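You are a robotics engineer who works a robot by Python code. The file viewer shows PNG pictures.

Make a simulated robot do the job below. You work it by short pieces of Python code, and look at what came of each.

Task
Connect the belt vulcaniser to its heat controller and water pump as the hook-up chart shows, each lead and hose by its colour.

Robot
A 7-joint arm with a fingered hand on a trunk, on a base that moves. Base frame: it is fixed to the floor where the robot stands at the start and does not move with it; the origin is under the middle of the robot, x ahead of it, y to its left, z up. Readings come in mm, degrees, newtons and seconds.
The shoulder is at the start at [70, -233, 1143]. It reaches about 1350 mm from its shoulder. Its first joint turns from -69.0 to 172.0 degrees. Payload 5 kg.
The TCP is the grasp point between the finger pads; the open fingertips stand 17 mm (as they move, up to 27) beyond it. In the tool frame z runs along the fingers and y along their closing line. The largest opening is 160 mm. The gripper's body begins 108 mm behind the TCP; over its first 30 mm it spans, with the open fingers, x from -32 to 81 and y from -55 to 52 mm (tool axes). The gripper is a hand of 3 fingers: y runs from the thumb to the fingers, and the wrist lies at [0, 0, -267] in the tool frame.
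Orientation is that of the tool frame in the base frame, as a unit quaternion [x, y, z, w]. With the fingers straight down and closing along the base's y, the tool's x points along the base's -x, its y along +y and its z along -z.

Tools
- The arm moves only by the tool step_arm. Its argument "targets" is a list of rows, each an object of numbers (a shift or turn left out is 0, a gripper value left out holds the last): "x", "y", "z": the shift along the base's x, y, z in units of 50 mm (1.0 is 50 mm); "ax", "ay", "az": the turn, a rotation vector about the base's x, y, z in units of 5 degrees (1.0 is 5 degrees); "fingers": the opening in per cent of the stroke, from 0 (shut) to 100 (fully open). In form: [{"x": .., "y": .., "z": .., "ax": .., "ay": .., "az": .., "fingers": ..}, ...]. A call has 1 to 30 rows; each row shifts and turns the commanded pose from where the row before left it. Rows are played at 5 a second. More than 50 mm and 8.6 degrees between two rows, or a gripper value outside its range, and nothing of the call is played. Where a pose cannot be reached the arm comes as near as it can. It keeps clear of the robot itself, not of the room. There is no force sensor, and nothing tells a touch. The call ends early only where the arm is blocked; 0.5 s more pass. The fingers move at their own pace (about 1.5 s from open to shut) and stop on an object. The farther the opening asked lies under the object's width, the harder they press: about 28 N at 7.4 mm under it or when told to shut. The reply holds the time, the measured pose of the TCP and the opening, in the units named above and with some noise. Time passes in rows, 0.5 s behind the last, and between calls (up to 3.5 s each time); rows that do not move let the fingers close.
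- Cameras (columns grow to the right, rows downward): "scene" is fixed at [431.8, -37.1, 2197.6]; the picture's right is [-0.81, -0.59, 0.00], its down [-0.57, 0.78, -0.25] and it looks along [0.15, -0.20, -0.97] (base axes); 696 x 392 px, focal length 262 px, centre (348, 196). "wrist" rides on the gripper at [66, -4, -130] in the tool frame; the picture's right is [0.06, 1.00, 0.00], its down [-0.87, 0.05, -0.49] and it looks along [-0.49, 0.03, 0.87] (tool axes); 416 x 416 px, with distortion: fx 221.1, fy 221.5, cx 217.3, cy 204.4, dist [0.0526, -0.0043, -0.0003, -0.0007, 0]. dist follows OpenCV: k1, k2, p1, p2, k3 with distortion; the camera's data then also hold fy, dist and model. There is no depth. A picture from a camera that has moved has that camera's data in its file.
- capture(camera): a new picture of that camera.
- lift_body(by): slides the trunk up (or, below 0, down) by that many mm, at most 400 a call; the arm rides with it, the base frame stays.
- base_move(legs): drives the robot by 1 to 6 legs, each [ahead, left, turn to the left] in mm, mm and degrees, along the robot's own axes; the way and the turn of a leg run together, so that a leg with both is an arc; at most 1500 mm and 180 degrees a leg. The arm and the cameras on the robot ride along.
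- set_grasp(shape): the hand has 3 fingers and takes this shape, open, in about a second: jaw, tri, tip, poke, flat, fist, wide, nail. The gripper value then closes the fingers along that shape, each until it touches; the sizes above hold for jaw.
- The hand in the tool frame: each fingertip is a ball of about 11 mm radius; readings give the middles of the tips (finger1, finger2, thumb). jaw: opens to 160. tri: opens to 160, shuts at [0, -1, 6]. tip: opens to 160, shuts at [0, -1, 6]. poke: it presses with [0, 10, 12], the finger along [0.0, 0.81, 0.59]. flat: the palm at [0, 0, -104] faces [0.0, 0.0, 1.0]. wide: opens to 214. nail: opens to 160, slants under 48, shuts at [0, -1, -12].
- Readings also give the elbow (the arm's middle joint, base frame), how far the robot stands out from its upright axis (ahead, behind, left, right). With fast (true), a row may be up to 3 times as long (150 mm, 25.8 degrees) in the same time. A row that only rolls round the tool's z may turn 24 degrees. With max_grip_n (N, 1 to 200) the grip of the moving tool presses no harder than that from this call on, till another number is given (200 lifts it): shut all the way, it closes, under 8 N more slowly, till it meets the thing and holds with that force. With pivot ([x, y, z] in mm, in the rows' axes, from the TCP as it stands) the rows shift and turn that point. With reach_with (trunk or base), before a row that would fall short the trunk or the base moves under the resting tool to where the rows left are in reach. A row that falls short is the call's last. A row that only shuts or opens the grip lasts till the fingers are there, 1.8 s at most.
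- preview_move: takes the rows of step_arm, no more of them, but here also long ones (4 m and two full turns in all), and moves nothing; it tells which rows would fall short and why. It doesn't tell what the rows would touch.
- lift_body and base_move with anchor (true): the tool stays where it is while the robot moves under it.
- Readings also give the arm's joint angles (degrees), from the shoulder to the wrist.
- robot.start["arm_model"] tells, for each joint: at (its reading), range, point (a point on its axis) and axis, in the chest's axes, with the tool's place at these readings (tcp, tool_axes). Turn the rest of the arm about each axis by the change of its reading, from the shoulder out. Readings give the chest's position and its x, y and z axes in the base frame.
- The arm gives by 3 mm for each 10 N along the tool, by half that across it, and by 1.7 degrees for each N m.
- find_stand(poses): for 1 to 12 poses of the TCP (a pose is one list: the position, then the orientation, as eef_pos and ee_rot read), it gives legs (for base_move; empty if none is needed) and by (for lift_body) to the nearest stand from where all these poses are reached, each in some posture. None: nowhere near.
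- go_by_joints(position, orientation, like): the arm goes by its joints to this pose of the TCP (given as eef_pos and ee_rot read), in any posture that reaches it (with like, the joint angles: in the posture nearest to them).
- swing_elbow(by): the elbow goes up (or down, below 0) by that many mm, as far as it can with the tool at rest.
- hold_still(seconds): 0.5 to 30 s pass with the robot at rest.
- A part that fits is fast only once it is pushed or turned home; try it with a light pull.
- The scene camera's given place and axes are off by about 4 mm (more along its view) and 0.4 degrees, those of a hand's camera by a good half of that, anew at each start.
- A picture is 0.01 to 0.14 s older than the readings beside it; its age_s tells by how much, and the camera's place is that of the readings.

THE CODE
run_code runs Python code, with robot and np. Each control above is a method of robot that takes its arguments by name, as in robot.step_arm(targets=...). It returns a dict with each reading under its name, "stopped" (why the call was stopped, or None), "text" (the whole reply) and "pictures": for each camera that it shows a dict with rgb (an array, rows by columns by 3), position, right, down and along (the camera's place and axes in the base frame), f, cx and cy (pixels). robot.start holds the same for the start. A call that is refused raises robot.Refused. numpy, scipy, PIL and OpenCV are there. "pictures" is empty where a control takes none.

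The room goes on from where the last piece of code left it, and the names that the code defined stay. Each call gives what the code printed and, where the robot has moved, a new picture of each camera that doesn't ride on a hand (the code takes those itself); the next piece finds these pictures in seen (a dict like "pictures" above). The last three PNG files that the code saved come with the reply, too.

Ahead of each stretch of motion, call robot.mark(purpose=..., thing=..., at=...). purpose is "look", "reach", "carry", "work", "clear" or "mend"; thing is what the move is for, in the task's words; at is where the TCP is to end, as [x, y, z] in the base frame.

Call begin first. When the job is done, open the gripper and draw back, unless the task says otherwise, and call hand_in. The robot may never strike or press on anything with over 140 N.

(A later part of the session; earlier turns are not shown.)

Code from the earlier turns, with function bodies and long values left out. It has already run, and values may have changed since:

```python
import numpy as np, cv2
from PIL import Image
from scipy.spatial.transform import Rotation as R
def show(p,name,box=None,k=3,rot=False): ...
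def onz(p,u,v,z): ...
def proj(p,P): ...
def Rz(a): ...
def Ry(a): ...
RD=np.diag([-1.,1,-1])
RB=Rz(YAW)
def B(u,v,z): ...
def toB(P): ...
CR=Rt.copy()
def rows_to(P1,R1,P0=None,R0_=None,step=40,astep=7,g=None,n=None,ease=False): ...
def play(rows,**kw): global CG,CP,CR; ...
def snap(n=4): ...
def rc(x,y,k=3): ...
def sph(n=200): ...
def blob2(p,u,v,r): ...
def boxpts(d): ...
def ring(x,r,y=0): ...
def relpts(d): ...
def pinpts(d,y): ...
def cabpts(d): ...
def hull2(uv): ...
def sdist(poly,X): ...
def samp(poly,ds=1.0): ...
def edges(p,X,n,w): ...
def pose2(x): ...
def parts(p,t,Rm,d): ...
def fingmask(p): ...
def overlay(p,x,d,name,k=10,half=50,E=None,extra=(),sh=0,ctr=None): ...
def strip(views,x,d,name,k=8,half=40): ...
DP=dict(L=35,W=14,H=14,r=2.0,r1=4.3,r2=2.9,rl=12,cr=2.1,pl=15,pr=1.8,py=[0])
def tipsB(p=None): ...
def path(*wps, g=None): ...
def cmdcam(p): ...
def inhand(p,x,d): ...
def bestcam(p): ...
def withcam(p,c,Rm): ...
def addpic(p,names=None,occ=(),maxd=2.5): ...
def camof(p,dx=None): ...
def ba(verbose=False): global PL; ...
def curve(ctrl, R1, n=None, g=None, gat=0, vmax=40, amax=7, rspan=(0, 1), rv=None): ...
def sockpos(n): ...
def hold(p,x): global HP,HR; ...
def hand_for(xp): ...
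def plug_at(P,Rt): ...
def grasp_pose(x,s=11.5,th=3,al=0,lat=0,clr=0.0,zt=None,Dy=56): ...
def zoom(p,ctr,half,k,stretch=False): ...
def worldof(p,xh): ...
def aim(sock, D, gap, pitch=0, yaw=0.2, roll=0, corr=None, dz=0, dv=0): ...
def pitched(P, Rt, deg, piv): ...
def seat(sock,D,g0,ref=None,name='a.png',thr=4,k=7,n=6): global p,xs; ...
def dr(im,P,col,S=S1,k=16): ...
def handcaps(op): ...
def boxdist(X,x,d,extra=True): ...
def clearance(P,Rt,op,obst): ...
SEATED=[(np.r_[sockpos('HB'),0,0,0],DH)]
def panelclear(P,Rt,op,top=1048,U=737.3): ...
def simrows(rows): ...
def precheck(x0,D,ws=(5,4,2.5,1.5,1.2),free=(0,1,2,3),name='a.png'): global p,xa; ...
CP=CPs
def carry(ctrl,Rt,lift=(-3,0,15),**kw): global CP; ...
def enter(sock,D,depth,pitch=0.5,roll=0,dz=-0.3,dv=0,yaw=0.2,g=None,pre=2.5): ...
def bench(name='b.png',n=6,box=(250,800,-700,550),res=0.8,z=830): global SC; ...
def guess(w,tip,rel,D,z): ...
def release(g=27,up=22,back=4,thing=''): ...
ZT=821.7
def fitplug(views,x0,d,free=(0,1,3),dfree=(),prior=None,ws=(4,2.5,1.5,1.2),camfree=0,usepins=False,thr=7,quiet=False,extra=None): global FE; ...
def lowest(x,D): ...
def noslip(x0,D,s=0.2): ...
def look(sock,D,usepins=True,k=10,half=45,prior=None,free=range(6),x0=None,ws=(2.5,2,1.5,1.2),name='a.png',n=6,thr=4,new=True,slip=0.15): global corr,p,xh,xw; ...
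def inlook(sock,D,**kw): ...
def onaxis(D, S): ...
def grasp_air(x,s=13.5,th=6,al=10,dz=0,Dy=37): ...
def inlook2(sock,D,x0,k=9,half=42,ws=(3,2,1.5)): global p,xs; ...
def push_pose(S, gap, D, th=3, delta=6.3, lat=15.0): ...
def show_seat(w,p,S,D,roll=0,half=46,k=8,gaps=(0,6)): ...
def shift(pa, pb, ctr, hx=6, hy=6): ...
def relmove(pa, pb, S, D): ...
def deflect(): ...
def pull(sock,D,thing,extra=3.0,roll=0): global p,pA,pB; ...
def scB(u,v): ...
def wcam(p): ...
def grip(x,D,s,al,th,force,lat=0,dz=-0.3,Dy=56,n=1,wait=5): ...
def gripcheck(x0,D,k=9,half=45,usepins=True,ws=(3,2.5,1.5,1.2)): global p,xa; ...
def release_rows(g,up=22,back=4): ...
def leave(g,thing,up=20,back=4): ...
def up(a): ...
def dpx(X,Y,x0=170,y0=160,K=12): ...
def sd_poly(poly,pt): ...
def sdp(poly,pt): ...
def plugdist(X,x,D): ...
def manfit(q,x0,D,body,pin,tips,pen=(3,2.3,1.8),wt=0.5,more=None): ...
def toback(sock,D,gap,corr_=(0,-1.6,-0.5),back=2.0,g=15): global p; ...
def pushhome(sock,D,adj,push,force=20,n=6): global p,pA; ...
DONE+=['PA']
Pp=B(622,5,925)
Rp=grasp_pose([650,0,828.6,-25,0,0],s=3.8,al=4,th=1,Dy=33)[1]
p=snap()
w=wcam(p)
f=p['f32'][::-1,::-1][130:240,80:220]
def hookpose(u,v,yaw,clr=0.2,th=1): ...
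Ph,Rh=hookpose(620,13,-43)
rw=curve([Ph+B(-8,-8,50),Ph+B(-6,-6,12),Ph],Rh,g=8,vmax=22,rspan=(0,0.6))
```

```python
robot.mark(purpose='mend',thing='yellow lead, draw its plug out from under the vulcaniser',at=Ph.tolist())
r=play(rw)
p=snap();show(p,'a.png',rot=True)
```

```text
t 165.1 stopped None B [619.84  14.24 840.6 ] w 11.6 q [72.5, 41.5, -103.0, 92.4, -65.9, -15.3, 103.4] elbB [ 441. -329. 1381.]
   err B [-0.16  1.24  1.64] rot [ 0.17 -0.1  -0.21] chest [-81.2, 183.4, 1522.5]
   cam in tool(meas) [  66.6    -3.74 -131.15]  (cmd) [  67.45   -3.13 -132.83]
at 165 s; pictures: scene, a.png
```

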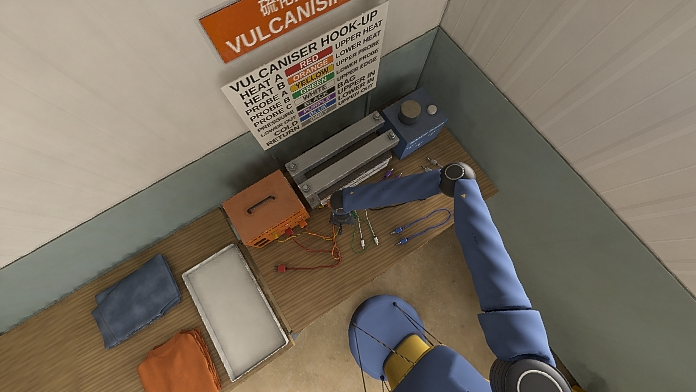

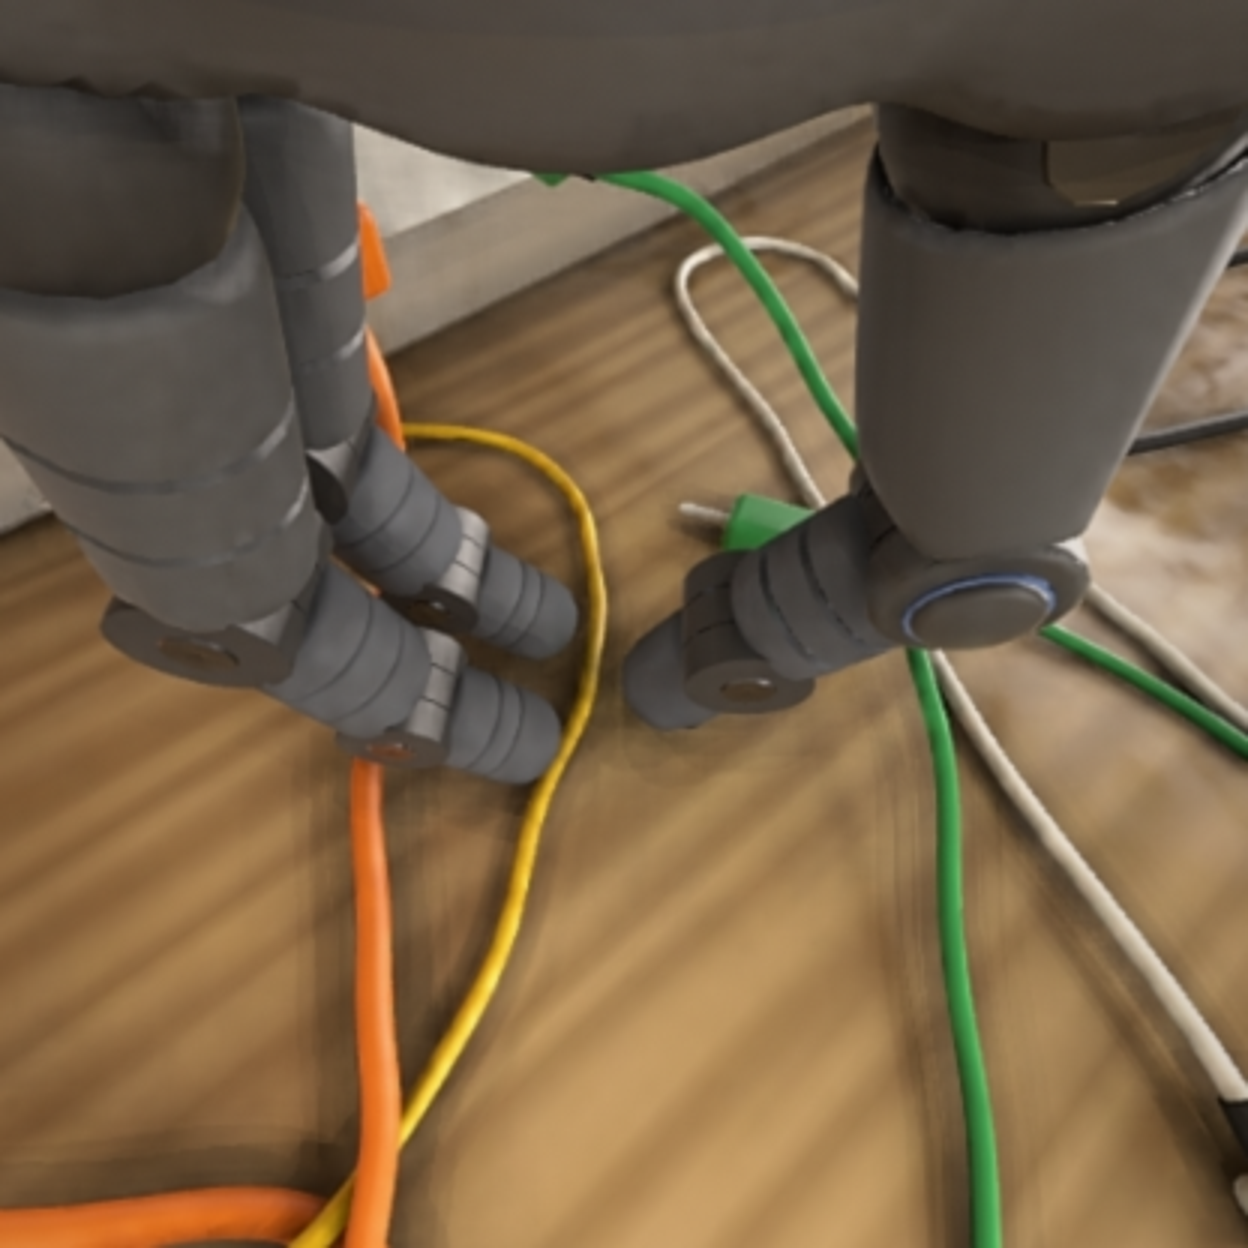

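```python
P1=B(505,42,837.8)
robot.mark(purpose='mend',thing='yellow lead, draw its plug out from under the vulcaniser',at=P1.tolist())
r=play(rows_to(CP+B(-2,-1,-1.2),CR,n=1)+curve([B(570,0,837.8),B(535,15,837.8),P1],CR,vmax=14))
p=snap();show(p,'a.png',rot=True)
```

```text
t 168.1 stopped None B [502.67  41.93 838.2 ] w 13.4 q [70.3, 42.5, -104.2, 106.1, -67.7, -22.4, 115.2] elbB [ 433. -341. 1363.]
   err B [-0.33  0.93  1.6 ] rot [-0.1   0.3  -0.12] chest [-81.6, 183.7, 1522.1]
   cam in tool(meas) [  65.98   -3.35 -130.88]  (cmd) [  66.49   -2.12 -132.68]
at 168 s; pictures: scene, a.png
```

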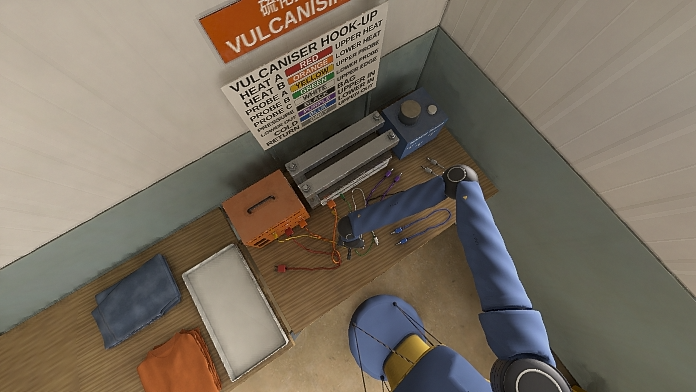

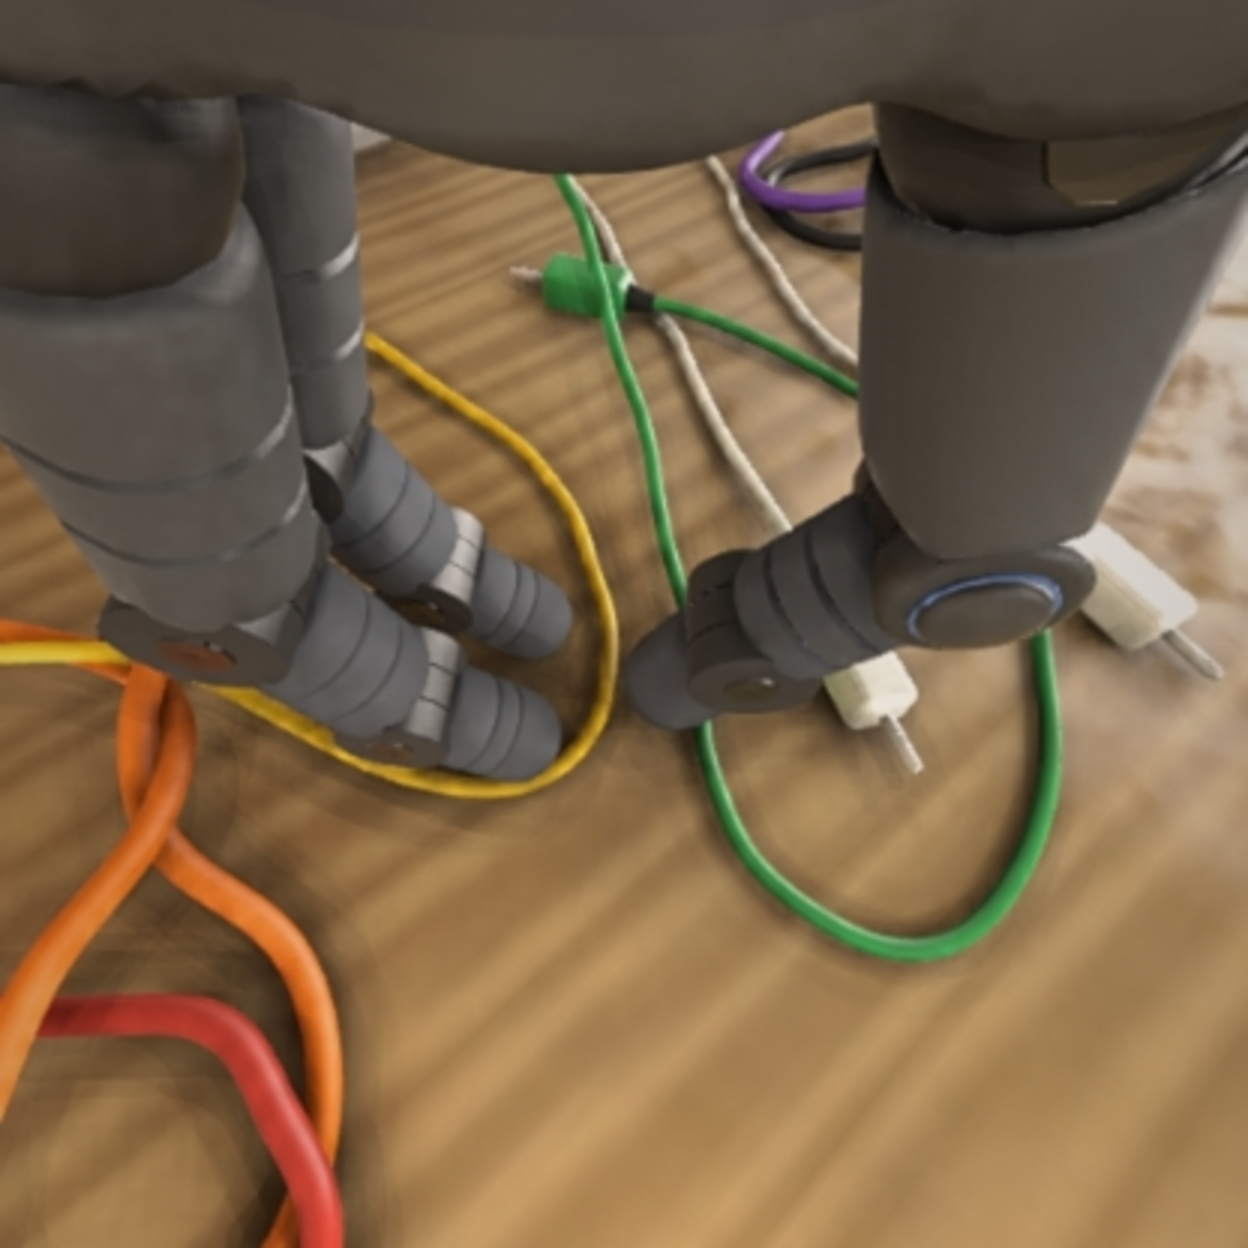

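```python
w=wcam(p)
for pt in ((372,342),(520,445),(590,560),(610,690),(500,790),(250,700)): print(pt,toB(onz(w,*rc(*pt),824)).round(0))
bench(box=(400,800,-150,350),res=0.4,n=10)
```

```text
(372, 342) [648.  17. 824.]
(520, 445) [580.   7. 824.]
(590, 560) [534.  18. 824.]
(610, 690) [501.  38. 824.]
(500, 790) [498.  73. 824.]
(250, 700) [553. 105. 824.]
at 168 s; pictures: b.png
```

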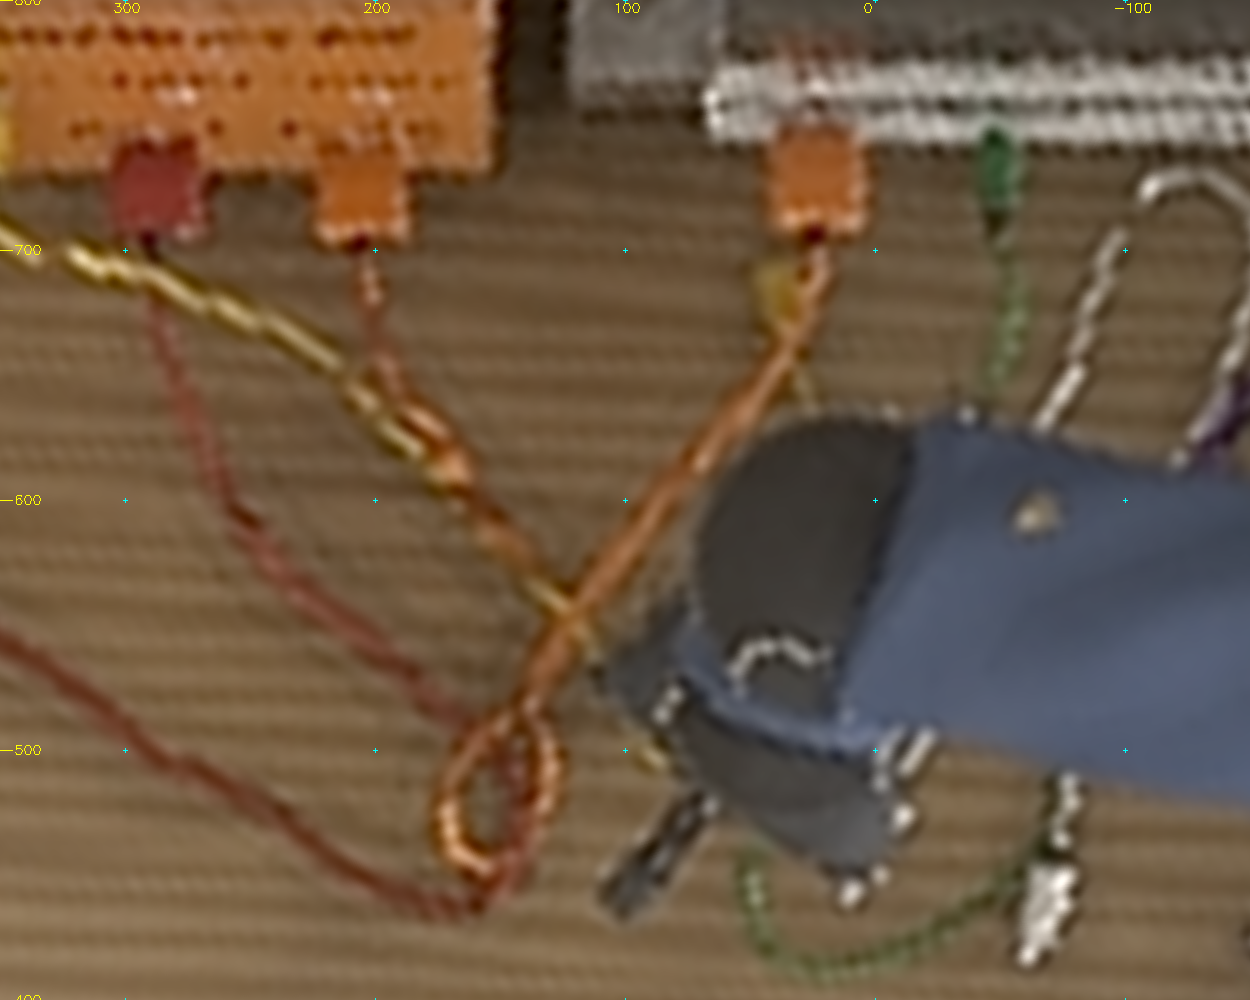

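```python
P1=B(456,50,836.8)
robot.mark(purpose='mend',thing='yellow lead, draw its plug into the open',at=P1.tolist())
r=play(curve([B(480,42,836.8),P1],CR,vmax=13))
p=snap();show(p,'a.png',rot=True)
```

```text
t 169.6 stopped None B [456.87  50.42 838.8 ] w 12.1 q [68.7, 42.7, -104.3, 111.3, -68.6, -25.8, 119.9] elbB [ 429. -338. 1355.]
   err B [0.87 0.42 2.  ] rot [-0.03  0.05 -0.21] chest [-81.6, 183.7, 1522.2]
   cam in tool(meas) [  66.25   -6.15 -128.95]  (cmd) [  65.85   -4.85 -130.97]
at 170 s; pictures: scene, a.png
```

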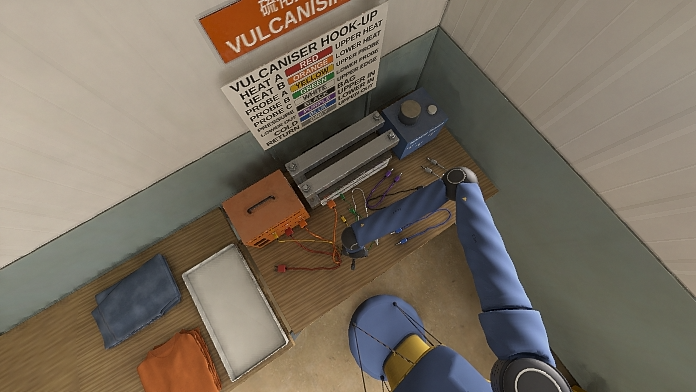

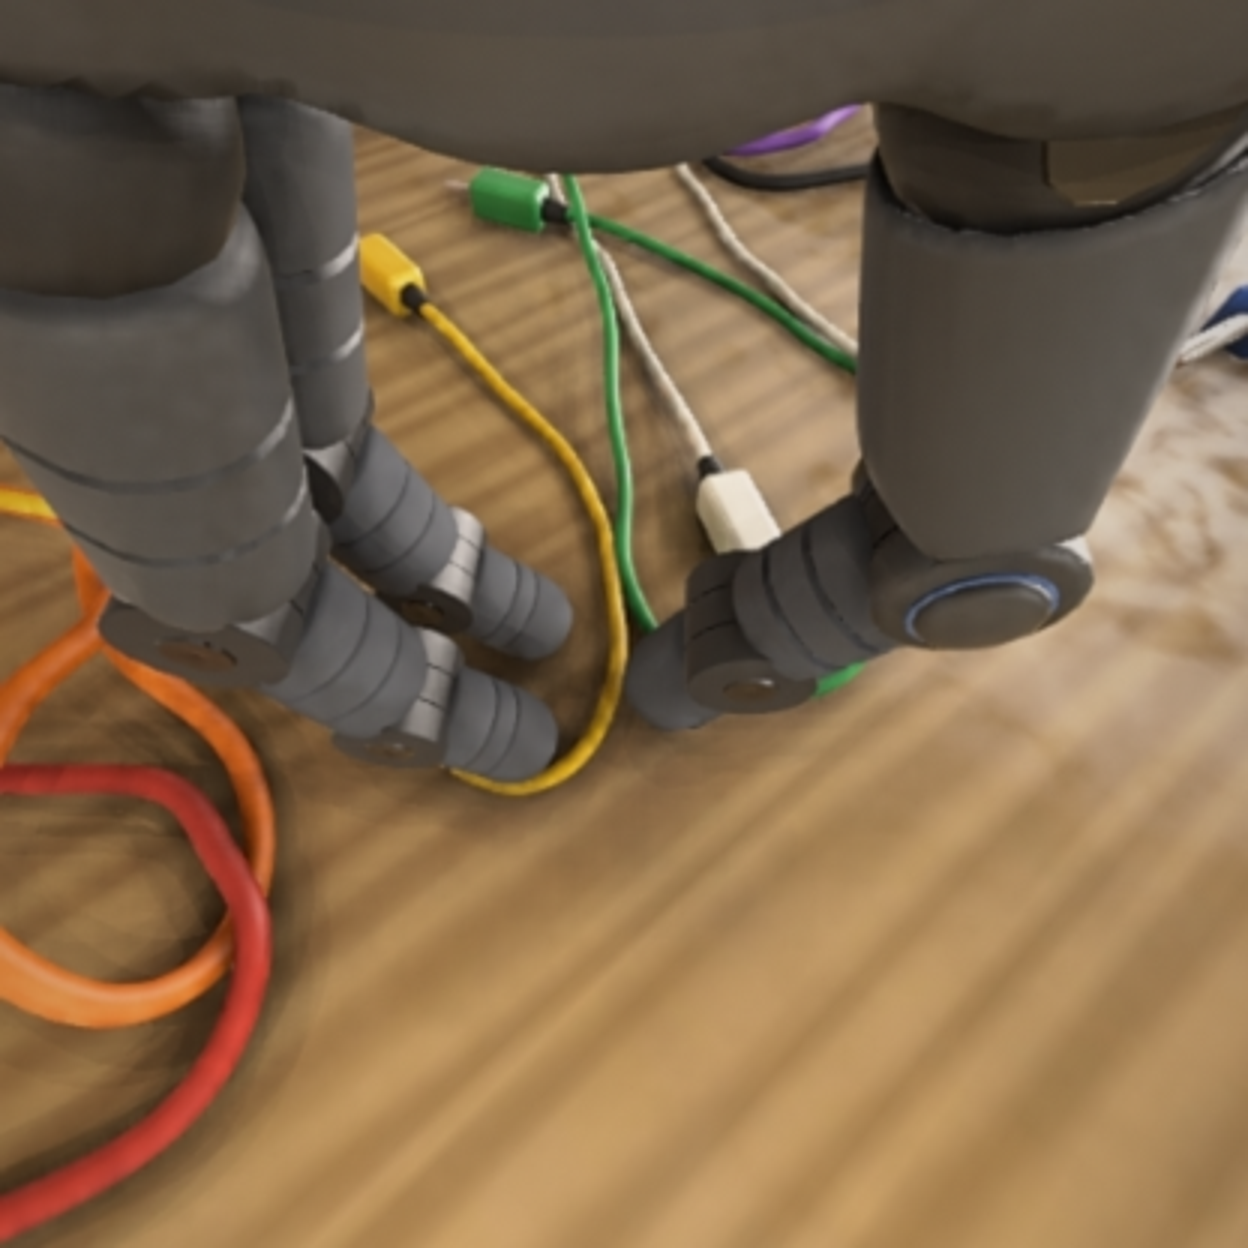

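```python
w=wcam(p)
a_=toB(onz(w,*rc(410,293),828.6));b_=toB(onz(w,*rc(363,243),828.6));print(a_,b_)
for pt in ((540,420),(605,550),(520,790)): print(pt,toB(onz(w,*rc(*pt),824)).round(0))
for pt in ((590,260),(615,400),(625,570)): print('g',pt,[toB(onz(w,*rc(*pt),z)).round(0).tolist() for z in (824,840,860)])
bench(box=(400,800,-150,350),res=0.4,n=10)
```

```text
[609.53   3.89 828.6 ] [644.37   1.58 828.6 ]
(540, 420) [538.   4. 824.]
(605, 550) [487.  20. 824.]
(520, 790) [448.  77. 824.]
g (590, 260) [[592.0, -61.0, 824.0], [571.0, -43.0, 840.0], [545.0, -22.0, 860.0]]
g (615, 400) [[530.0, -20.0, 824.0], [516.0, -7.0, 840.0], [498.0, 8.0, 860.0]]
g (625, 570) [[478.0, 20.0, 824.0], [470.0, 29.0, 840.0], [460.0, 39.0, 860.0]]
at 170 s; pictures: b.png
```

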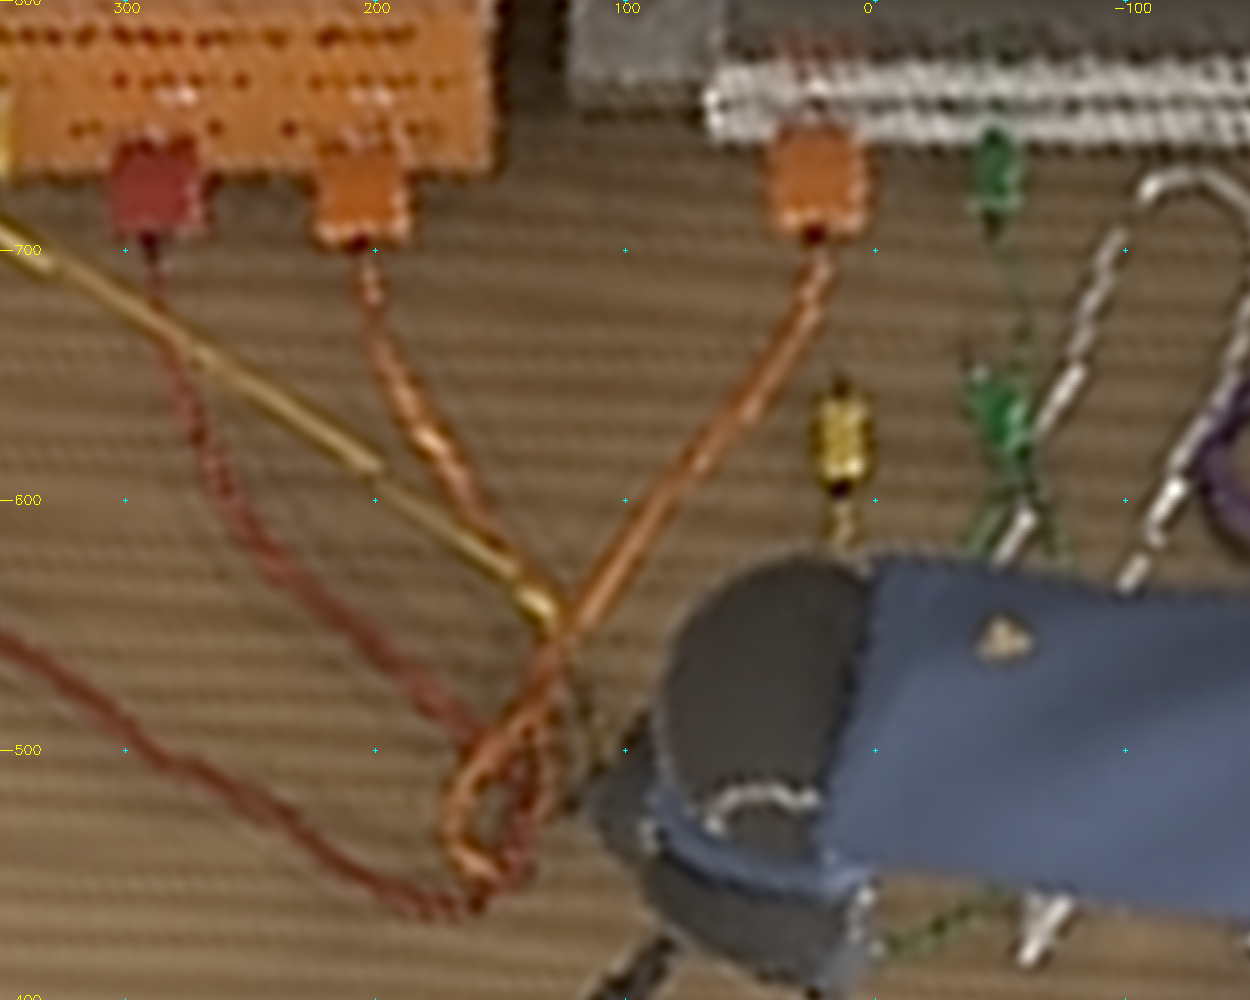

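```python
g1=np.array([642,2,828.6,-3,0,0.]);Pg,Rg=grasp_pose(g1,s=3.8,al=4,th=1,clr=-2,Dy=33)
Pp=Pg+B(-14,-3,52)
robot.mark(purpose='reach',thing='other yellow lead plug',at=Pg.tolist())
r=play(rows_to(CP+B(9,5,8),CR,n=2)+curve([CP+B(10,0,55),Pp+B(-50,0,15),Pp],Rg,g=14,gat=1,rspan=(0.1,0.9)))
p=snap();show(p,'a.png',rot=True)
```

```text
t 172.5 stopped None B [617.68   5.29 897.4 ] w 22.1 q [78.7, 43.8, -105.6, 97.5, -67.4, -12.0, 62.1] elbB [ 444. -348. 1423.]
   err B [-1.45  0.88  0.62] rot [0.07 0.3  0.1 ] chest [-81.6, 182.2, 1519.4]
   cam in tool(meas) [  66.42   -4.05 -131.12]  (cmd) [  67.15   -3.44 -132.1 ]
at 172 s; pictures: scene, a.png
```

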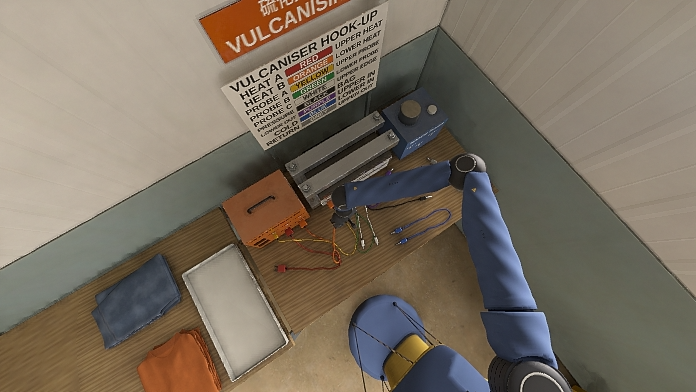

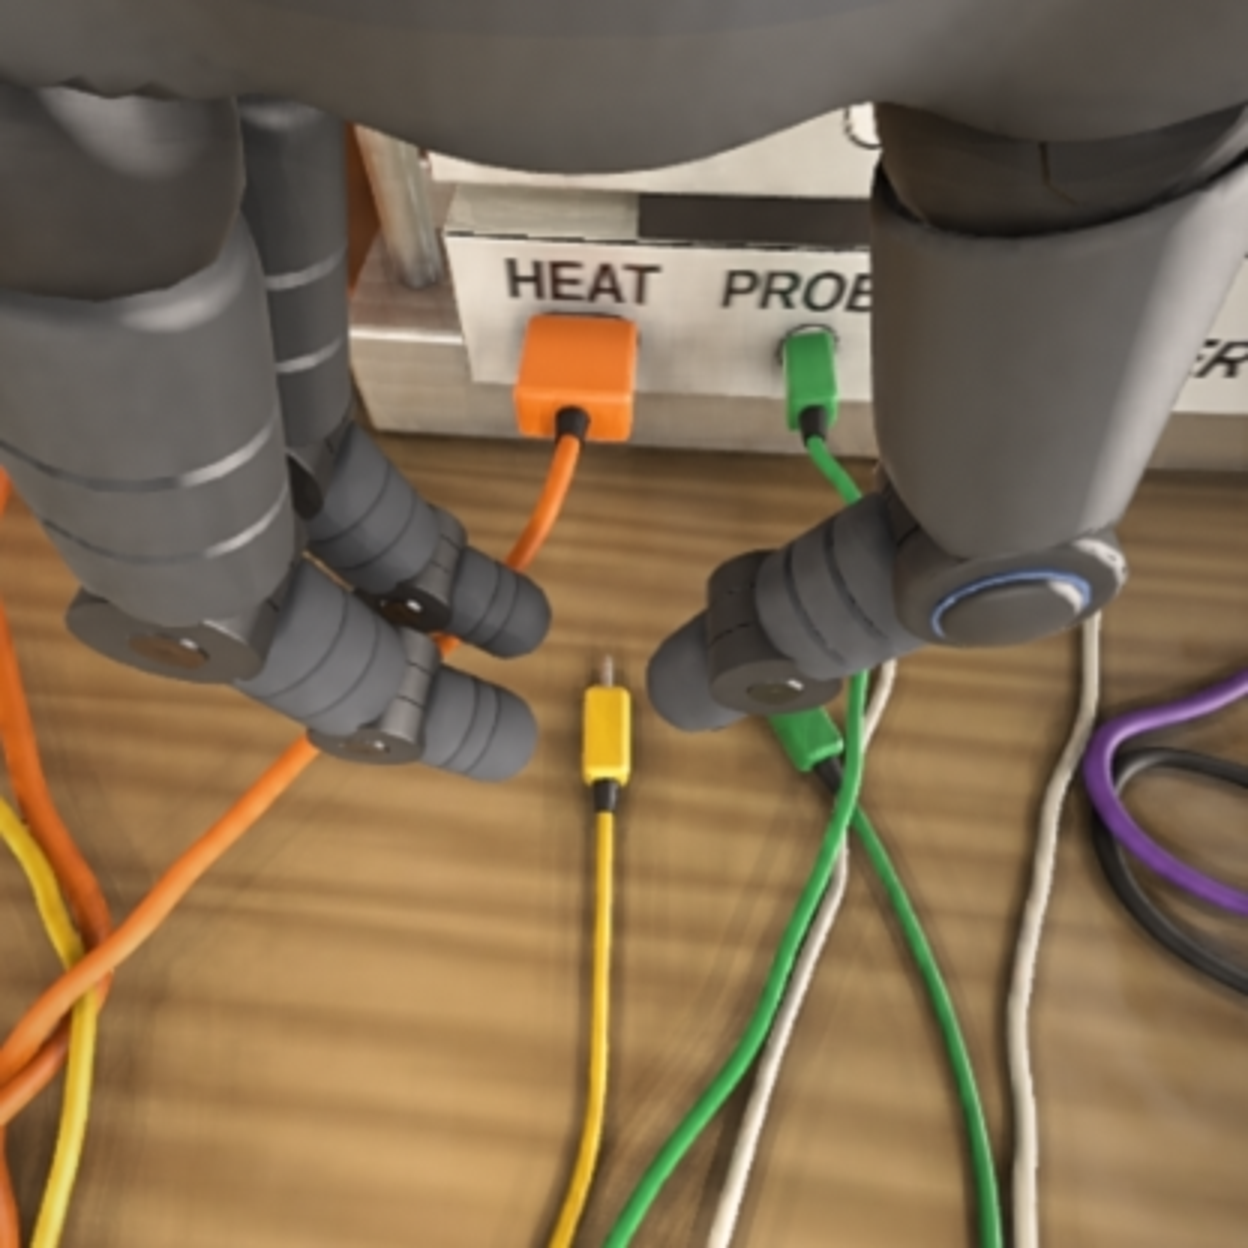

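```python
w=wcam(p);g1=guess(w,(609,655),(605,810),DP,828.6)
xy1,d=fitplug([w],g1,DP,free=(0,1,3),ws=(4,2.5,1.5,1.2),usepins=True)
xa=xy1-np.r_[toB(w['position']-cmdcam(p)['position'])*[1,1,0],0,0,0];print(xa)
Pg,Rg=grasp_pose(xa,s=3.5,al=4,th=1,clr=-2.2,Dy=33)
r=play(curve([Pg+B(-16,-3,25),Pg+B(-10,0,4),Pg],Rg,vmax=16,rspan=(0,.6)))
precheck(xa,DP)
```

```text
len 52.7
fit [643.14   2.54 828.6    3.04   0.     0.  ] {} rms 0.23 n 147 sd [0.17 0.12 0.35]
[643.69   2.12 828.6    3.04   0.     0.  ]
t 173.9 stopped None B [624.72   1.11 838.5 ] w 22.6 q [74.9, 42.1, -107.3, 92.0, -62.2, -13.0, 52.3] elbB [ 444. -332. 1400.]
   err B [-1.45  0.45  1.92] rot [ 0.03  0.19 -0.02] chest [-82.5, 183.4, 1525.1]
   cam in tool(meas) [  65.26   -4.03 -129.13]  (cmd) [  66.19   -3.51 -131.29]
fit [644.     1.99 826.42   3.59   0.     0.  ] {} rms 0.22 n 153 sd [0.35 0.1  0.62 0.27]
   tips in plug frame [[-33.7, 20.6, 3.9], [-4.3, 22.2, 3.6], [-16.0, -23.3, 5.3]]
at 174 s; pictures: scene, a.png
```

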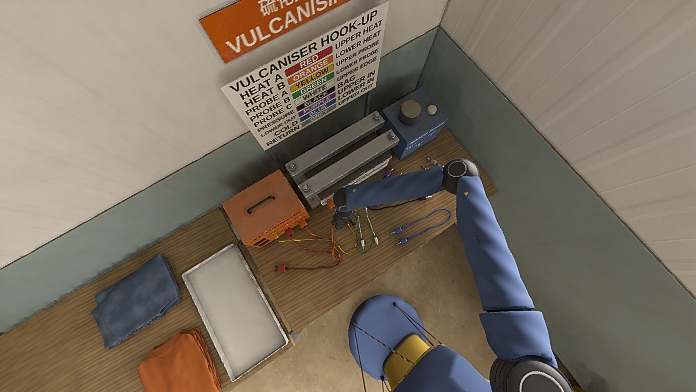

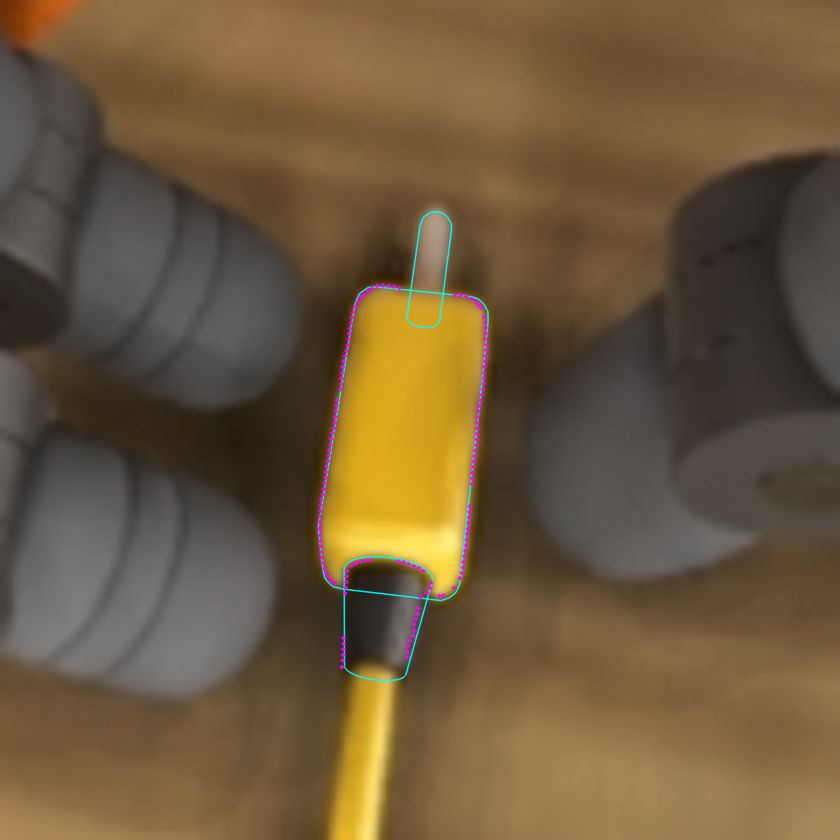

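```python
grip(xa,DP,s=3.0,al=4,th=1,force=9,dz=-0.5,Dy=33,wait=4)
gripcheck(xa,DP)
```

```text
adjust [ 0.83 -0.27 -0.5 ] 0.6
t 175.4 stopped None B [626.53   1.7  839.7 ] w 8.0 q [75.0, 42.0, -107.3, 91.8, -62.2, -12.9, 51.5] elbB [ 444. -332. 1400.]
   err B [-0.47  1.3   3.62] rot [0.16 0.11 0.12] chest [-82.8, 183.5, 1524.9]
[[13.9, 15.8, 6.7], [-15.0, 15.3, 6.8], [-0.3, -16.3, 3.8]]
   cam in tool(meas) [  66.51   -5.65 -128.88]  (cmd) [  66.54   -4.84 -132.59]
fit [644.05   1.6  826.77   4.52   1.64  -3.87] {} rms 0.18 n 130 sd [0.19 0.09 0.41 0.25 0.77 0.98]
   tips in plug frame [[-31.6, 14.9, 4.3], [-2.7, 16.0, 3.9], [-15.7, -16.5, 4.9]]
at 175 s; pictures: scene, a.png
```

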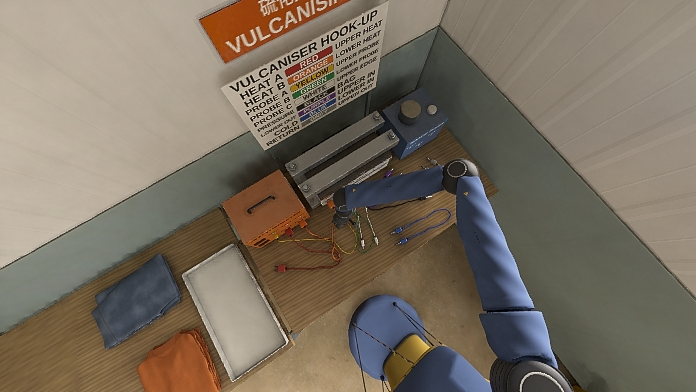

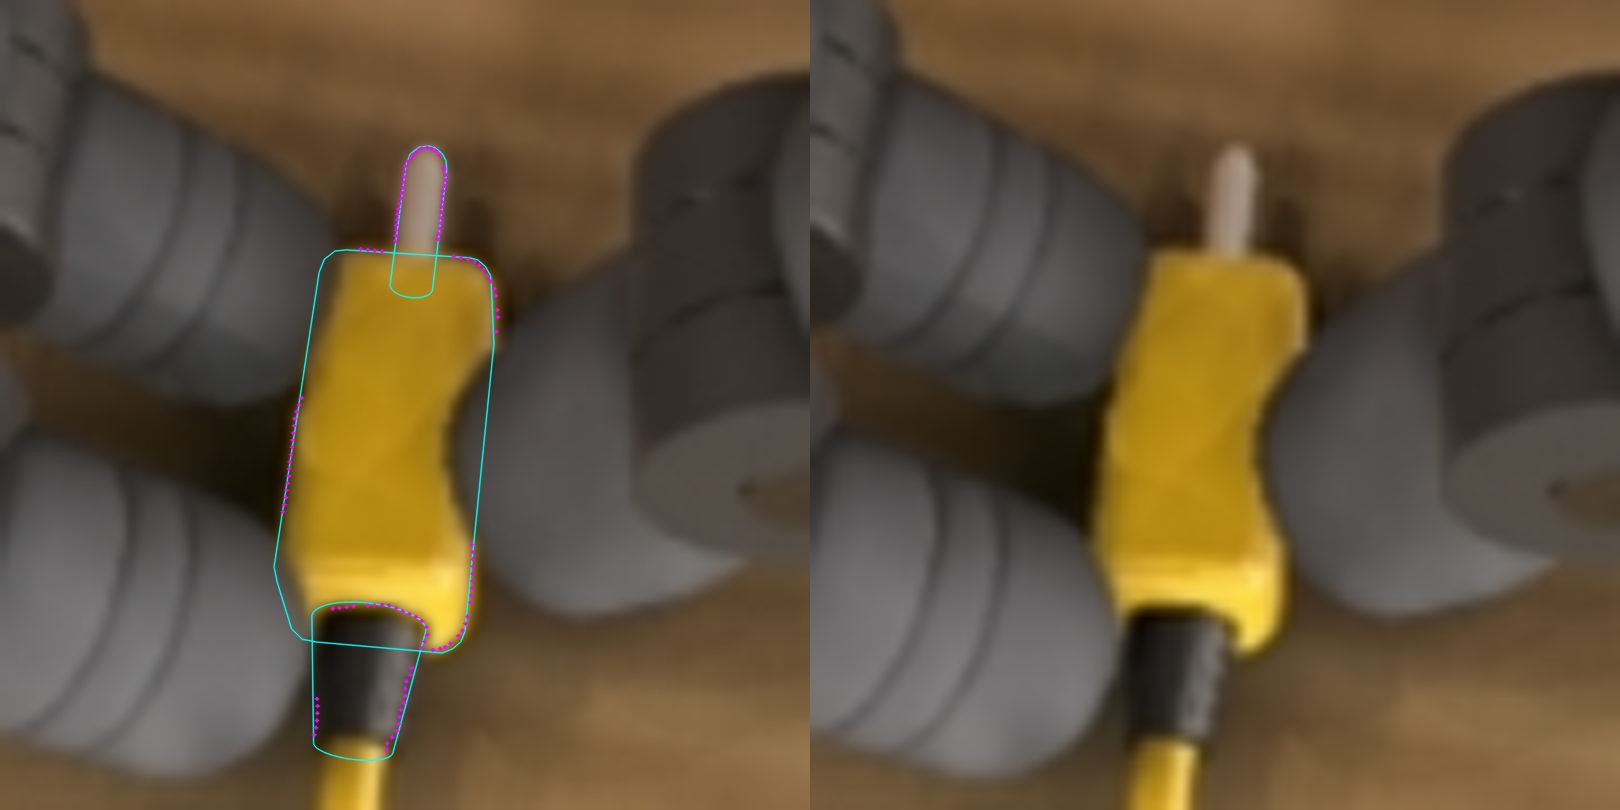

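```python
Pt,Rt=aim('UPROBE',DP,8,pitch=0.0,dz=1.5)
print(toB(Pt),clearance(Pt+B(14,0,0),Rt,10,SEATED),panelclear(Pt+B(14,0,0),Rt,10,top=1021,U=738))
rw=carry([CP+B(-4,-3,100),Pt+B(-40,10,3),Pt],Rt,vmax=28,lift=(-1,0,15))
robot.mark(purpose='carry',thing='yellow lead plug to UPPER PROBE',at=Pt.tolist())
r=play(rw);print(r['fingertips'])
look('UPROBE',DP)
```

```text
[699.6  -51.77 963.17] [209.2, 59.4, 49.3, 282.6, 320.1] (-2.8, 99)
t 178.1 stopped None B [699.16 -50.94 964.9 ] w 7.1 q [83.6, 47.2, -103.5, 89.2, -69.4, -1.5, 49.2] elbB [ 434. -373. 1468.]
   err B [-0.44  0.83  1.73] rot [-0.2   0.36  0.03] chest [-80.6, 182.8, 1520.8]
[[15.1, 16.2, 6.8], [-15.0, 15.3, 6.8], [-0.3, -16.3, 3.8]]
   cam in tool(meas) [  65.39   -4.16 -128.74]  (cmd) [  64.96   -2.8  -130.83]
fit [716.67 -51.26 953.62  -0.44   2.67   6.42] {} rms 0.17 n 130 sd [0.18 0.13 0.36 0.3  1.13 1.17]
   tips in plug frame [[-33.0, 15.5, 3.8], [-3.0, 16.4, 2.0], [-15.5, -15.9, 7.2]]
   moved in hand [ 0.26 -0.06  0.24 -0.64  2.67  6.42] tip [ 0.25 -0.21  0.87]
plane [737.72  -3.98] chi 0.35
   holes seen ['UPROBE'] [ 0.14 -0.25  0.13 -0.04 -0.03 -0.02]
   world plug [717.15 -50.79 954.62  -0.4    2.32   6.22] tip-sock [-7.19  0.26  3.26] face-sock [-20.78   0.35   2.71]
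at 178 s; pictures: scene, a.png
```

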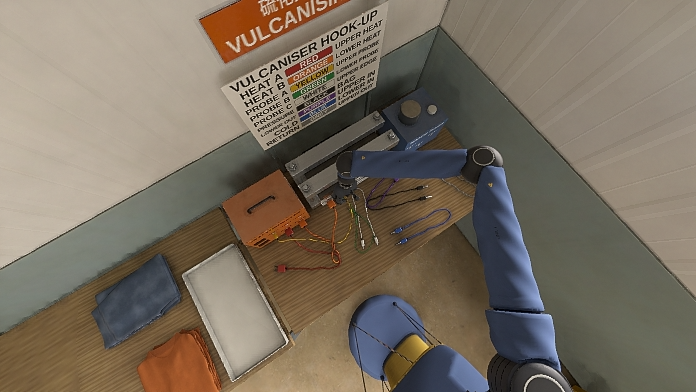

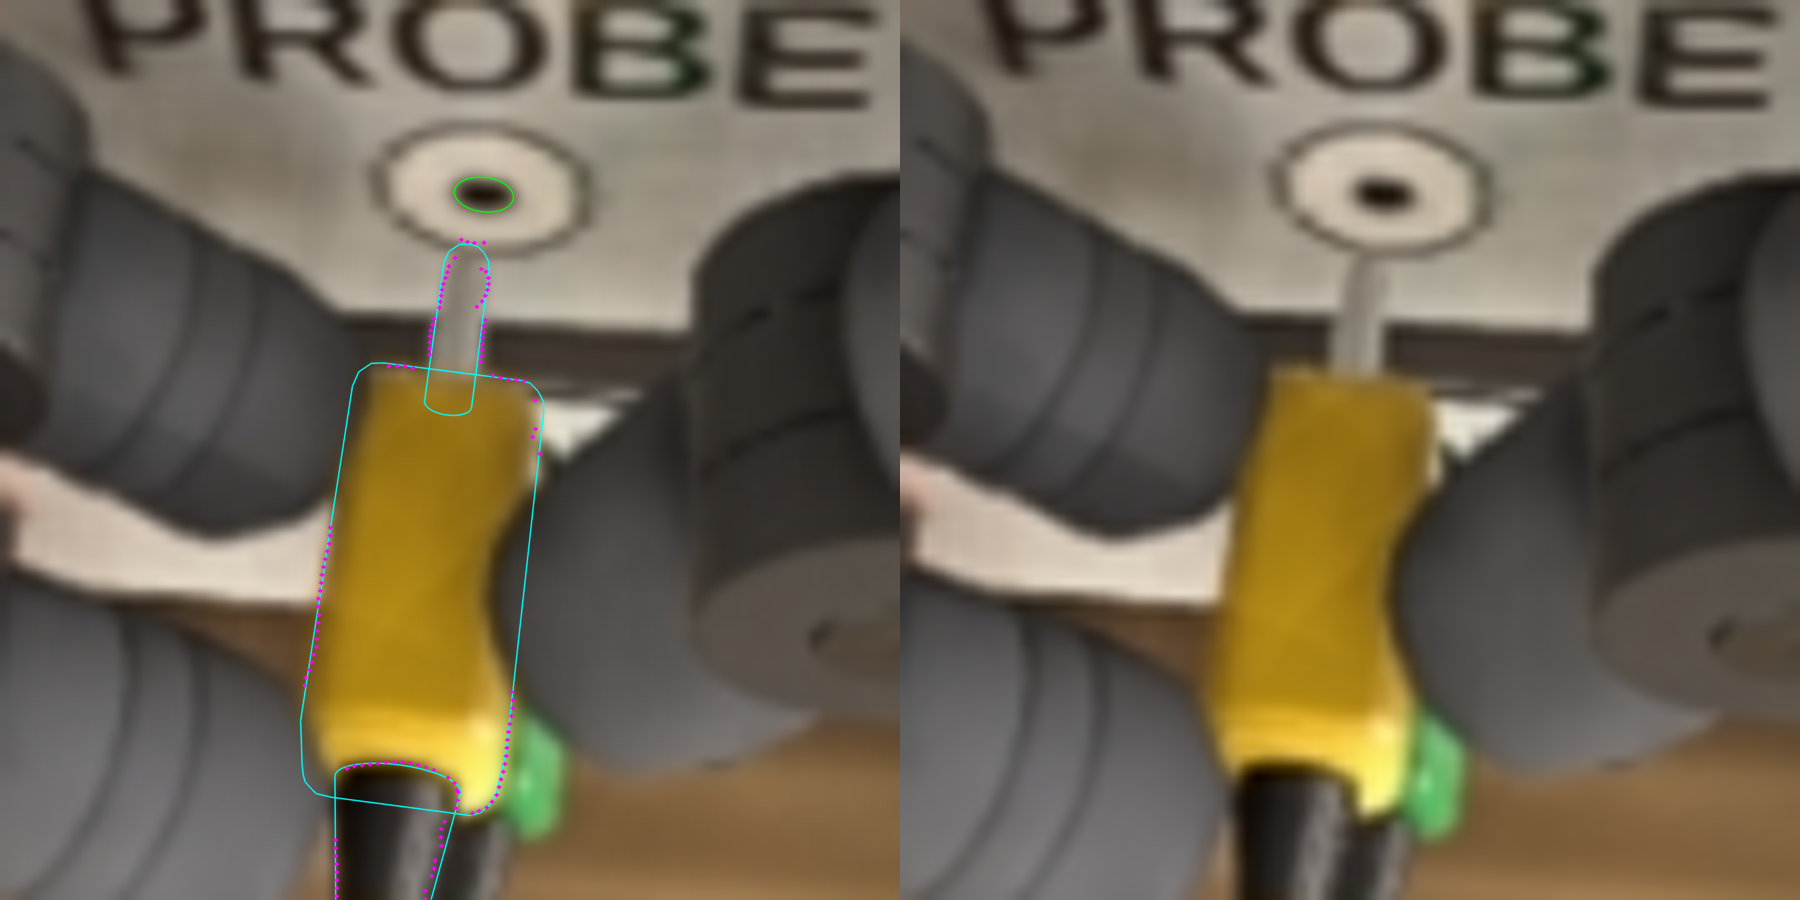

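```python
robot.mark(purpose='work',thing='yellow lead plug into UPPER PROBE',at=(CP+B(15,0,-3)).tolist())
enter('UPROBE',DP,8,pitch=2.0,dz=0.3,roll=5)
inlook2('UPROBE',DP,[*(sockpos('UPROBE')+[-7,0,0]),0.2,0.3,1]);print(deflect())
```

```text
t 179.9 stopped None B [714.08 -50.52 960.2 ] w 7.1 q [84.0, 45.2, -104.8, 86.1, -69.7, -0.7, 47.7] elbB [ 444. -358. 1467.]
   err B [-0.82  1.59 -0.3 ] rot [-0.02 -0.01  0.05] chest [-81.3, 183.2, 1521.7]
[[15.0, 13.9, 5.8], [-15.0, 15.3, 6.8], [0.3, -13.8, 3.8]]
   cam in tool(meas) [  66.35   -4.62 -129.38]  (cmd) [  67.06   -3.02 -128.99]
fit [733.43 -51.25 950.8    1.16  13.79   0.65] {} rms 0.18 n 68 sd [0.54 0.24 0.34 0.71 3.98 2.58]
   holes [] face-sock [-4.5  -0.1  -1.11]
   tips [[-33.0, 14.5, 12.8], [-4.4, 17.4, 4.1], [-17.3, -12.5, 9.4]]
-0.5602415871524606
at 181 s; pictures: scene, a.png
```

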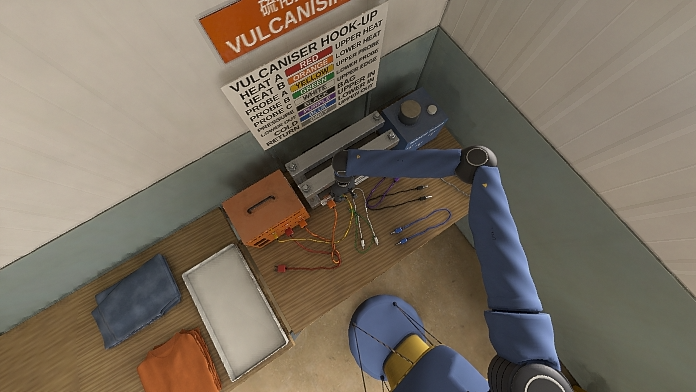

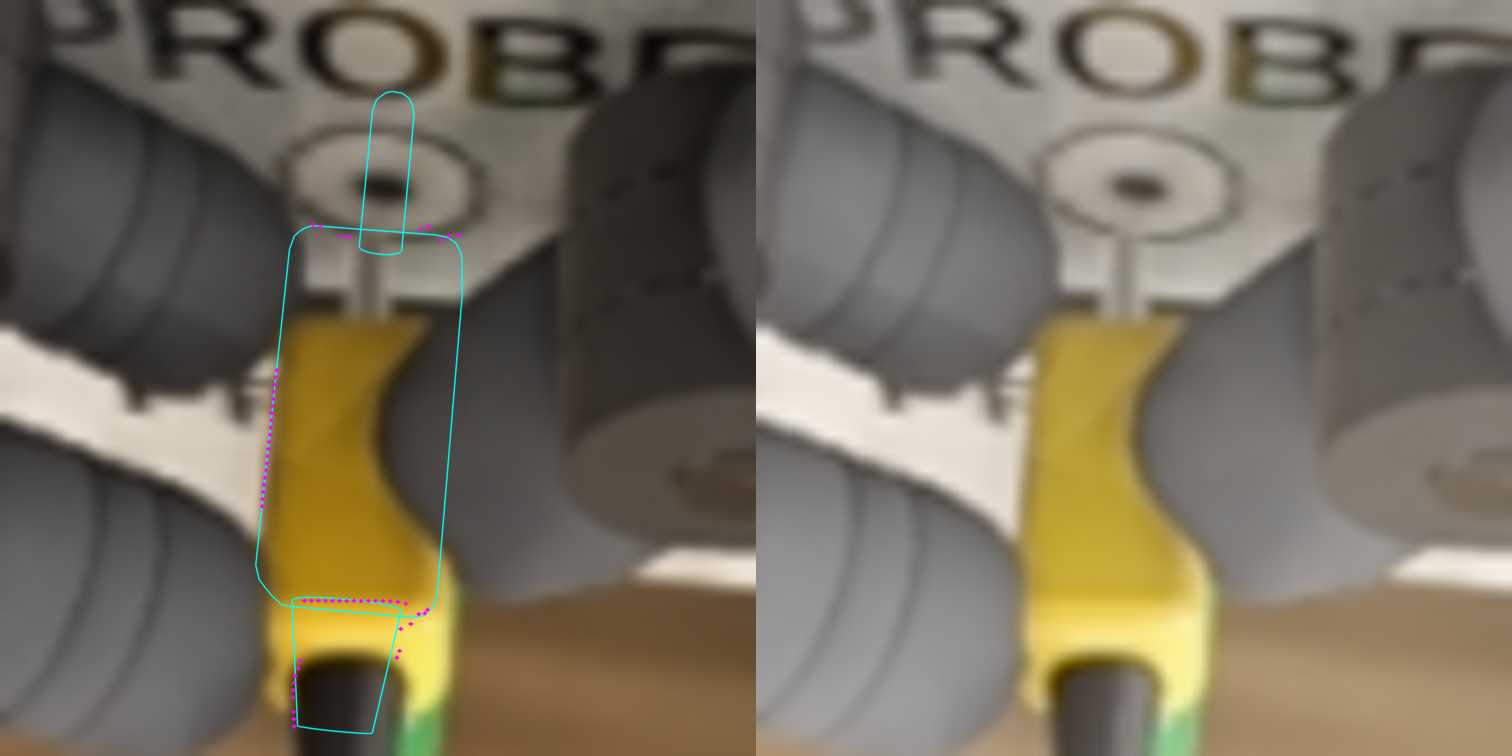

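```python
q=cmdcam(p);xp=plug_at(p['cp'],p['cr']);print(xp)
res=[]
for pit in (-4,-10,-16):
  for du in (-7,-9):
    x0=xp+np.array([du,0.5,-3+pit*0.1,3,0,0]);x0[4]=pit;x0[5]=0
    x,d=fitplug([q],x0,DP,free=range(6),ws=(4,2.5,1.5,1.2),thr=4,quiet=True,usepins=True)
    res.append((sum(e[2].sum() for e in FE[0][0]),x,FE[0][0]))
res.sort(key=lambda a:-a[0])
for a in res: print(round(a[0],1),a[1])
inhand(p,res[0][1],DP)
c=proj(q,pose2(res[0][1])[0]+pose2(res[0][1])[1]@[-10,0,0])[0]
Image.fromarray(np.hstack([overlay(q,a[1],DP,None,7,45,a[2],ctr=c) for a in (res[0],res[2],res[4])])).save('a.png')
```

```text
[731.86 -51.66 950.74   0.2    2.     5.  ]
72.9 [725.33 -53.05 952.29   3.85  -5.75  -0.98]
72.8 [725.01 -51.82 948.83   6.1  -10.18   6.61]
72.6 [726.74 -52.56 946.25   3.95  -7.62  -5.03]
71.7 [726.74 -52.55 946.27   3.97  -7.63  -5.03]
71.3 [726.78 -52.56 946.21   3.92  -7.53  -5.16]
59.9 [725.89 -52.88 949.39   3.42   0.68  -4.84]
   tips in plug frame [[-25.7, 15.8, 1.0], [4.3, 17.2, 2.5], [-11.1, -12.0, 2.5]]
at 181 s; pictures: a.png
```

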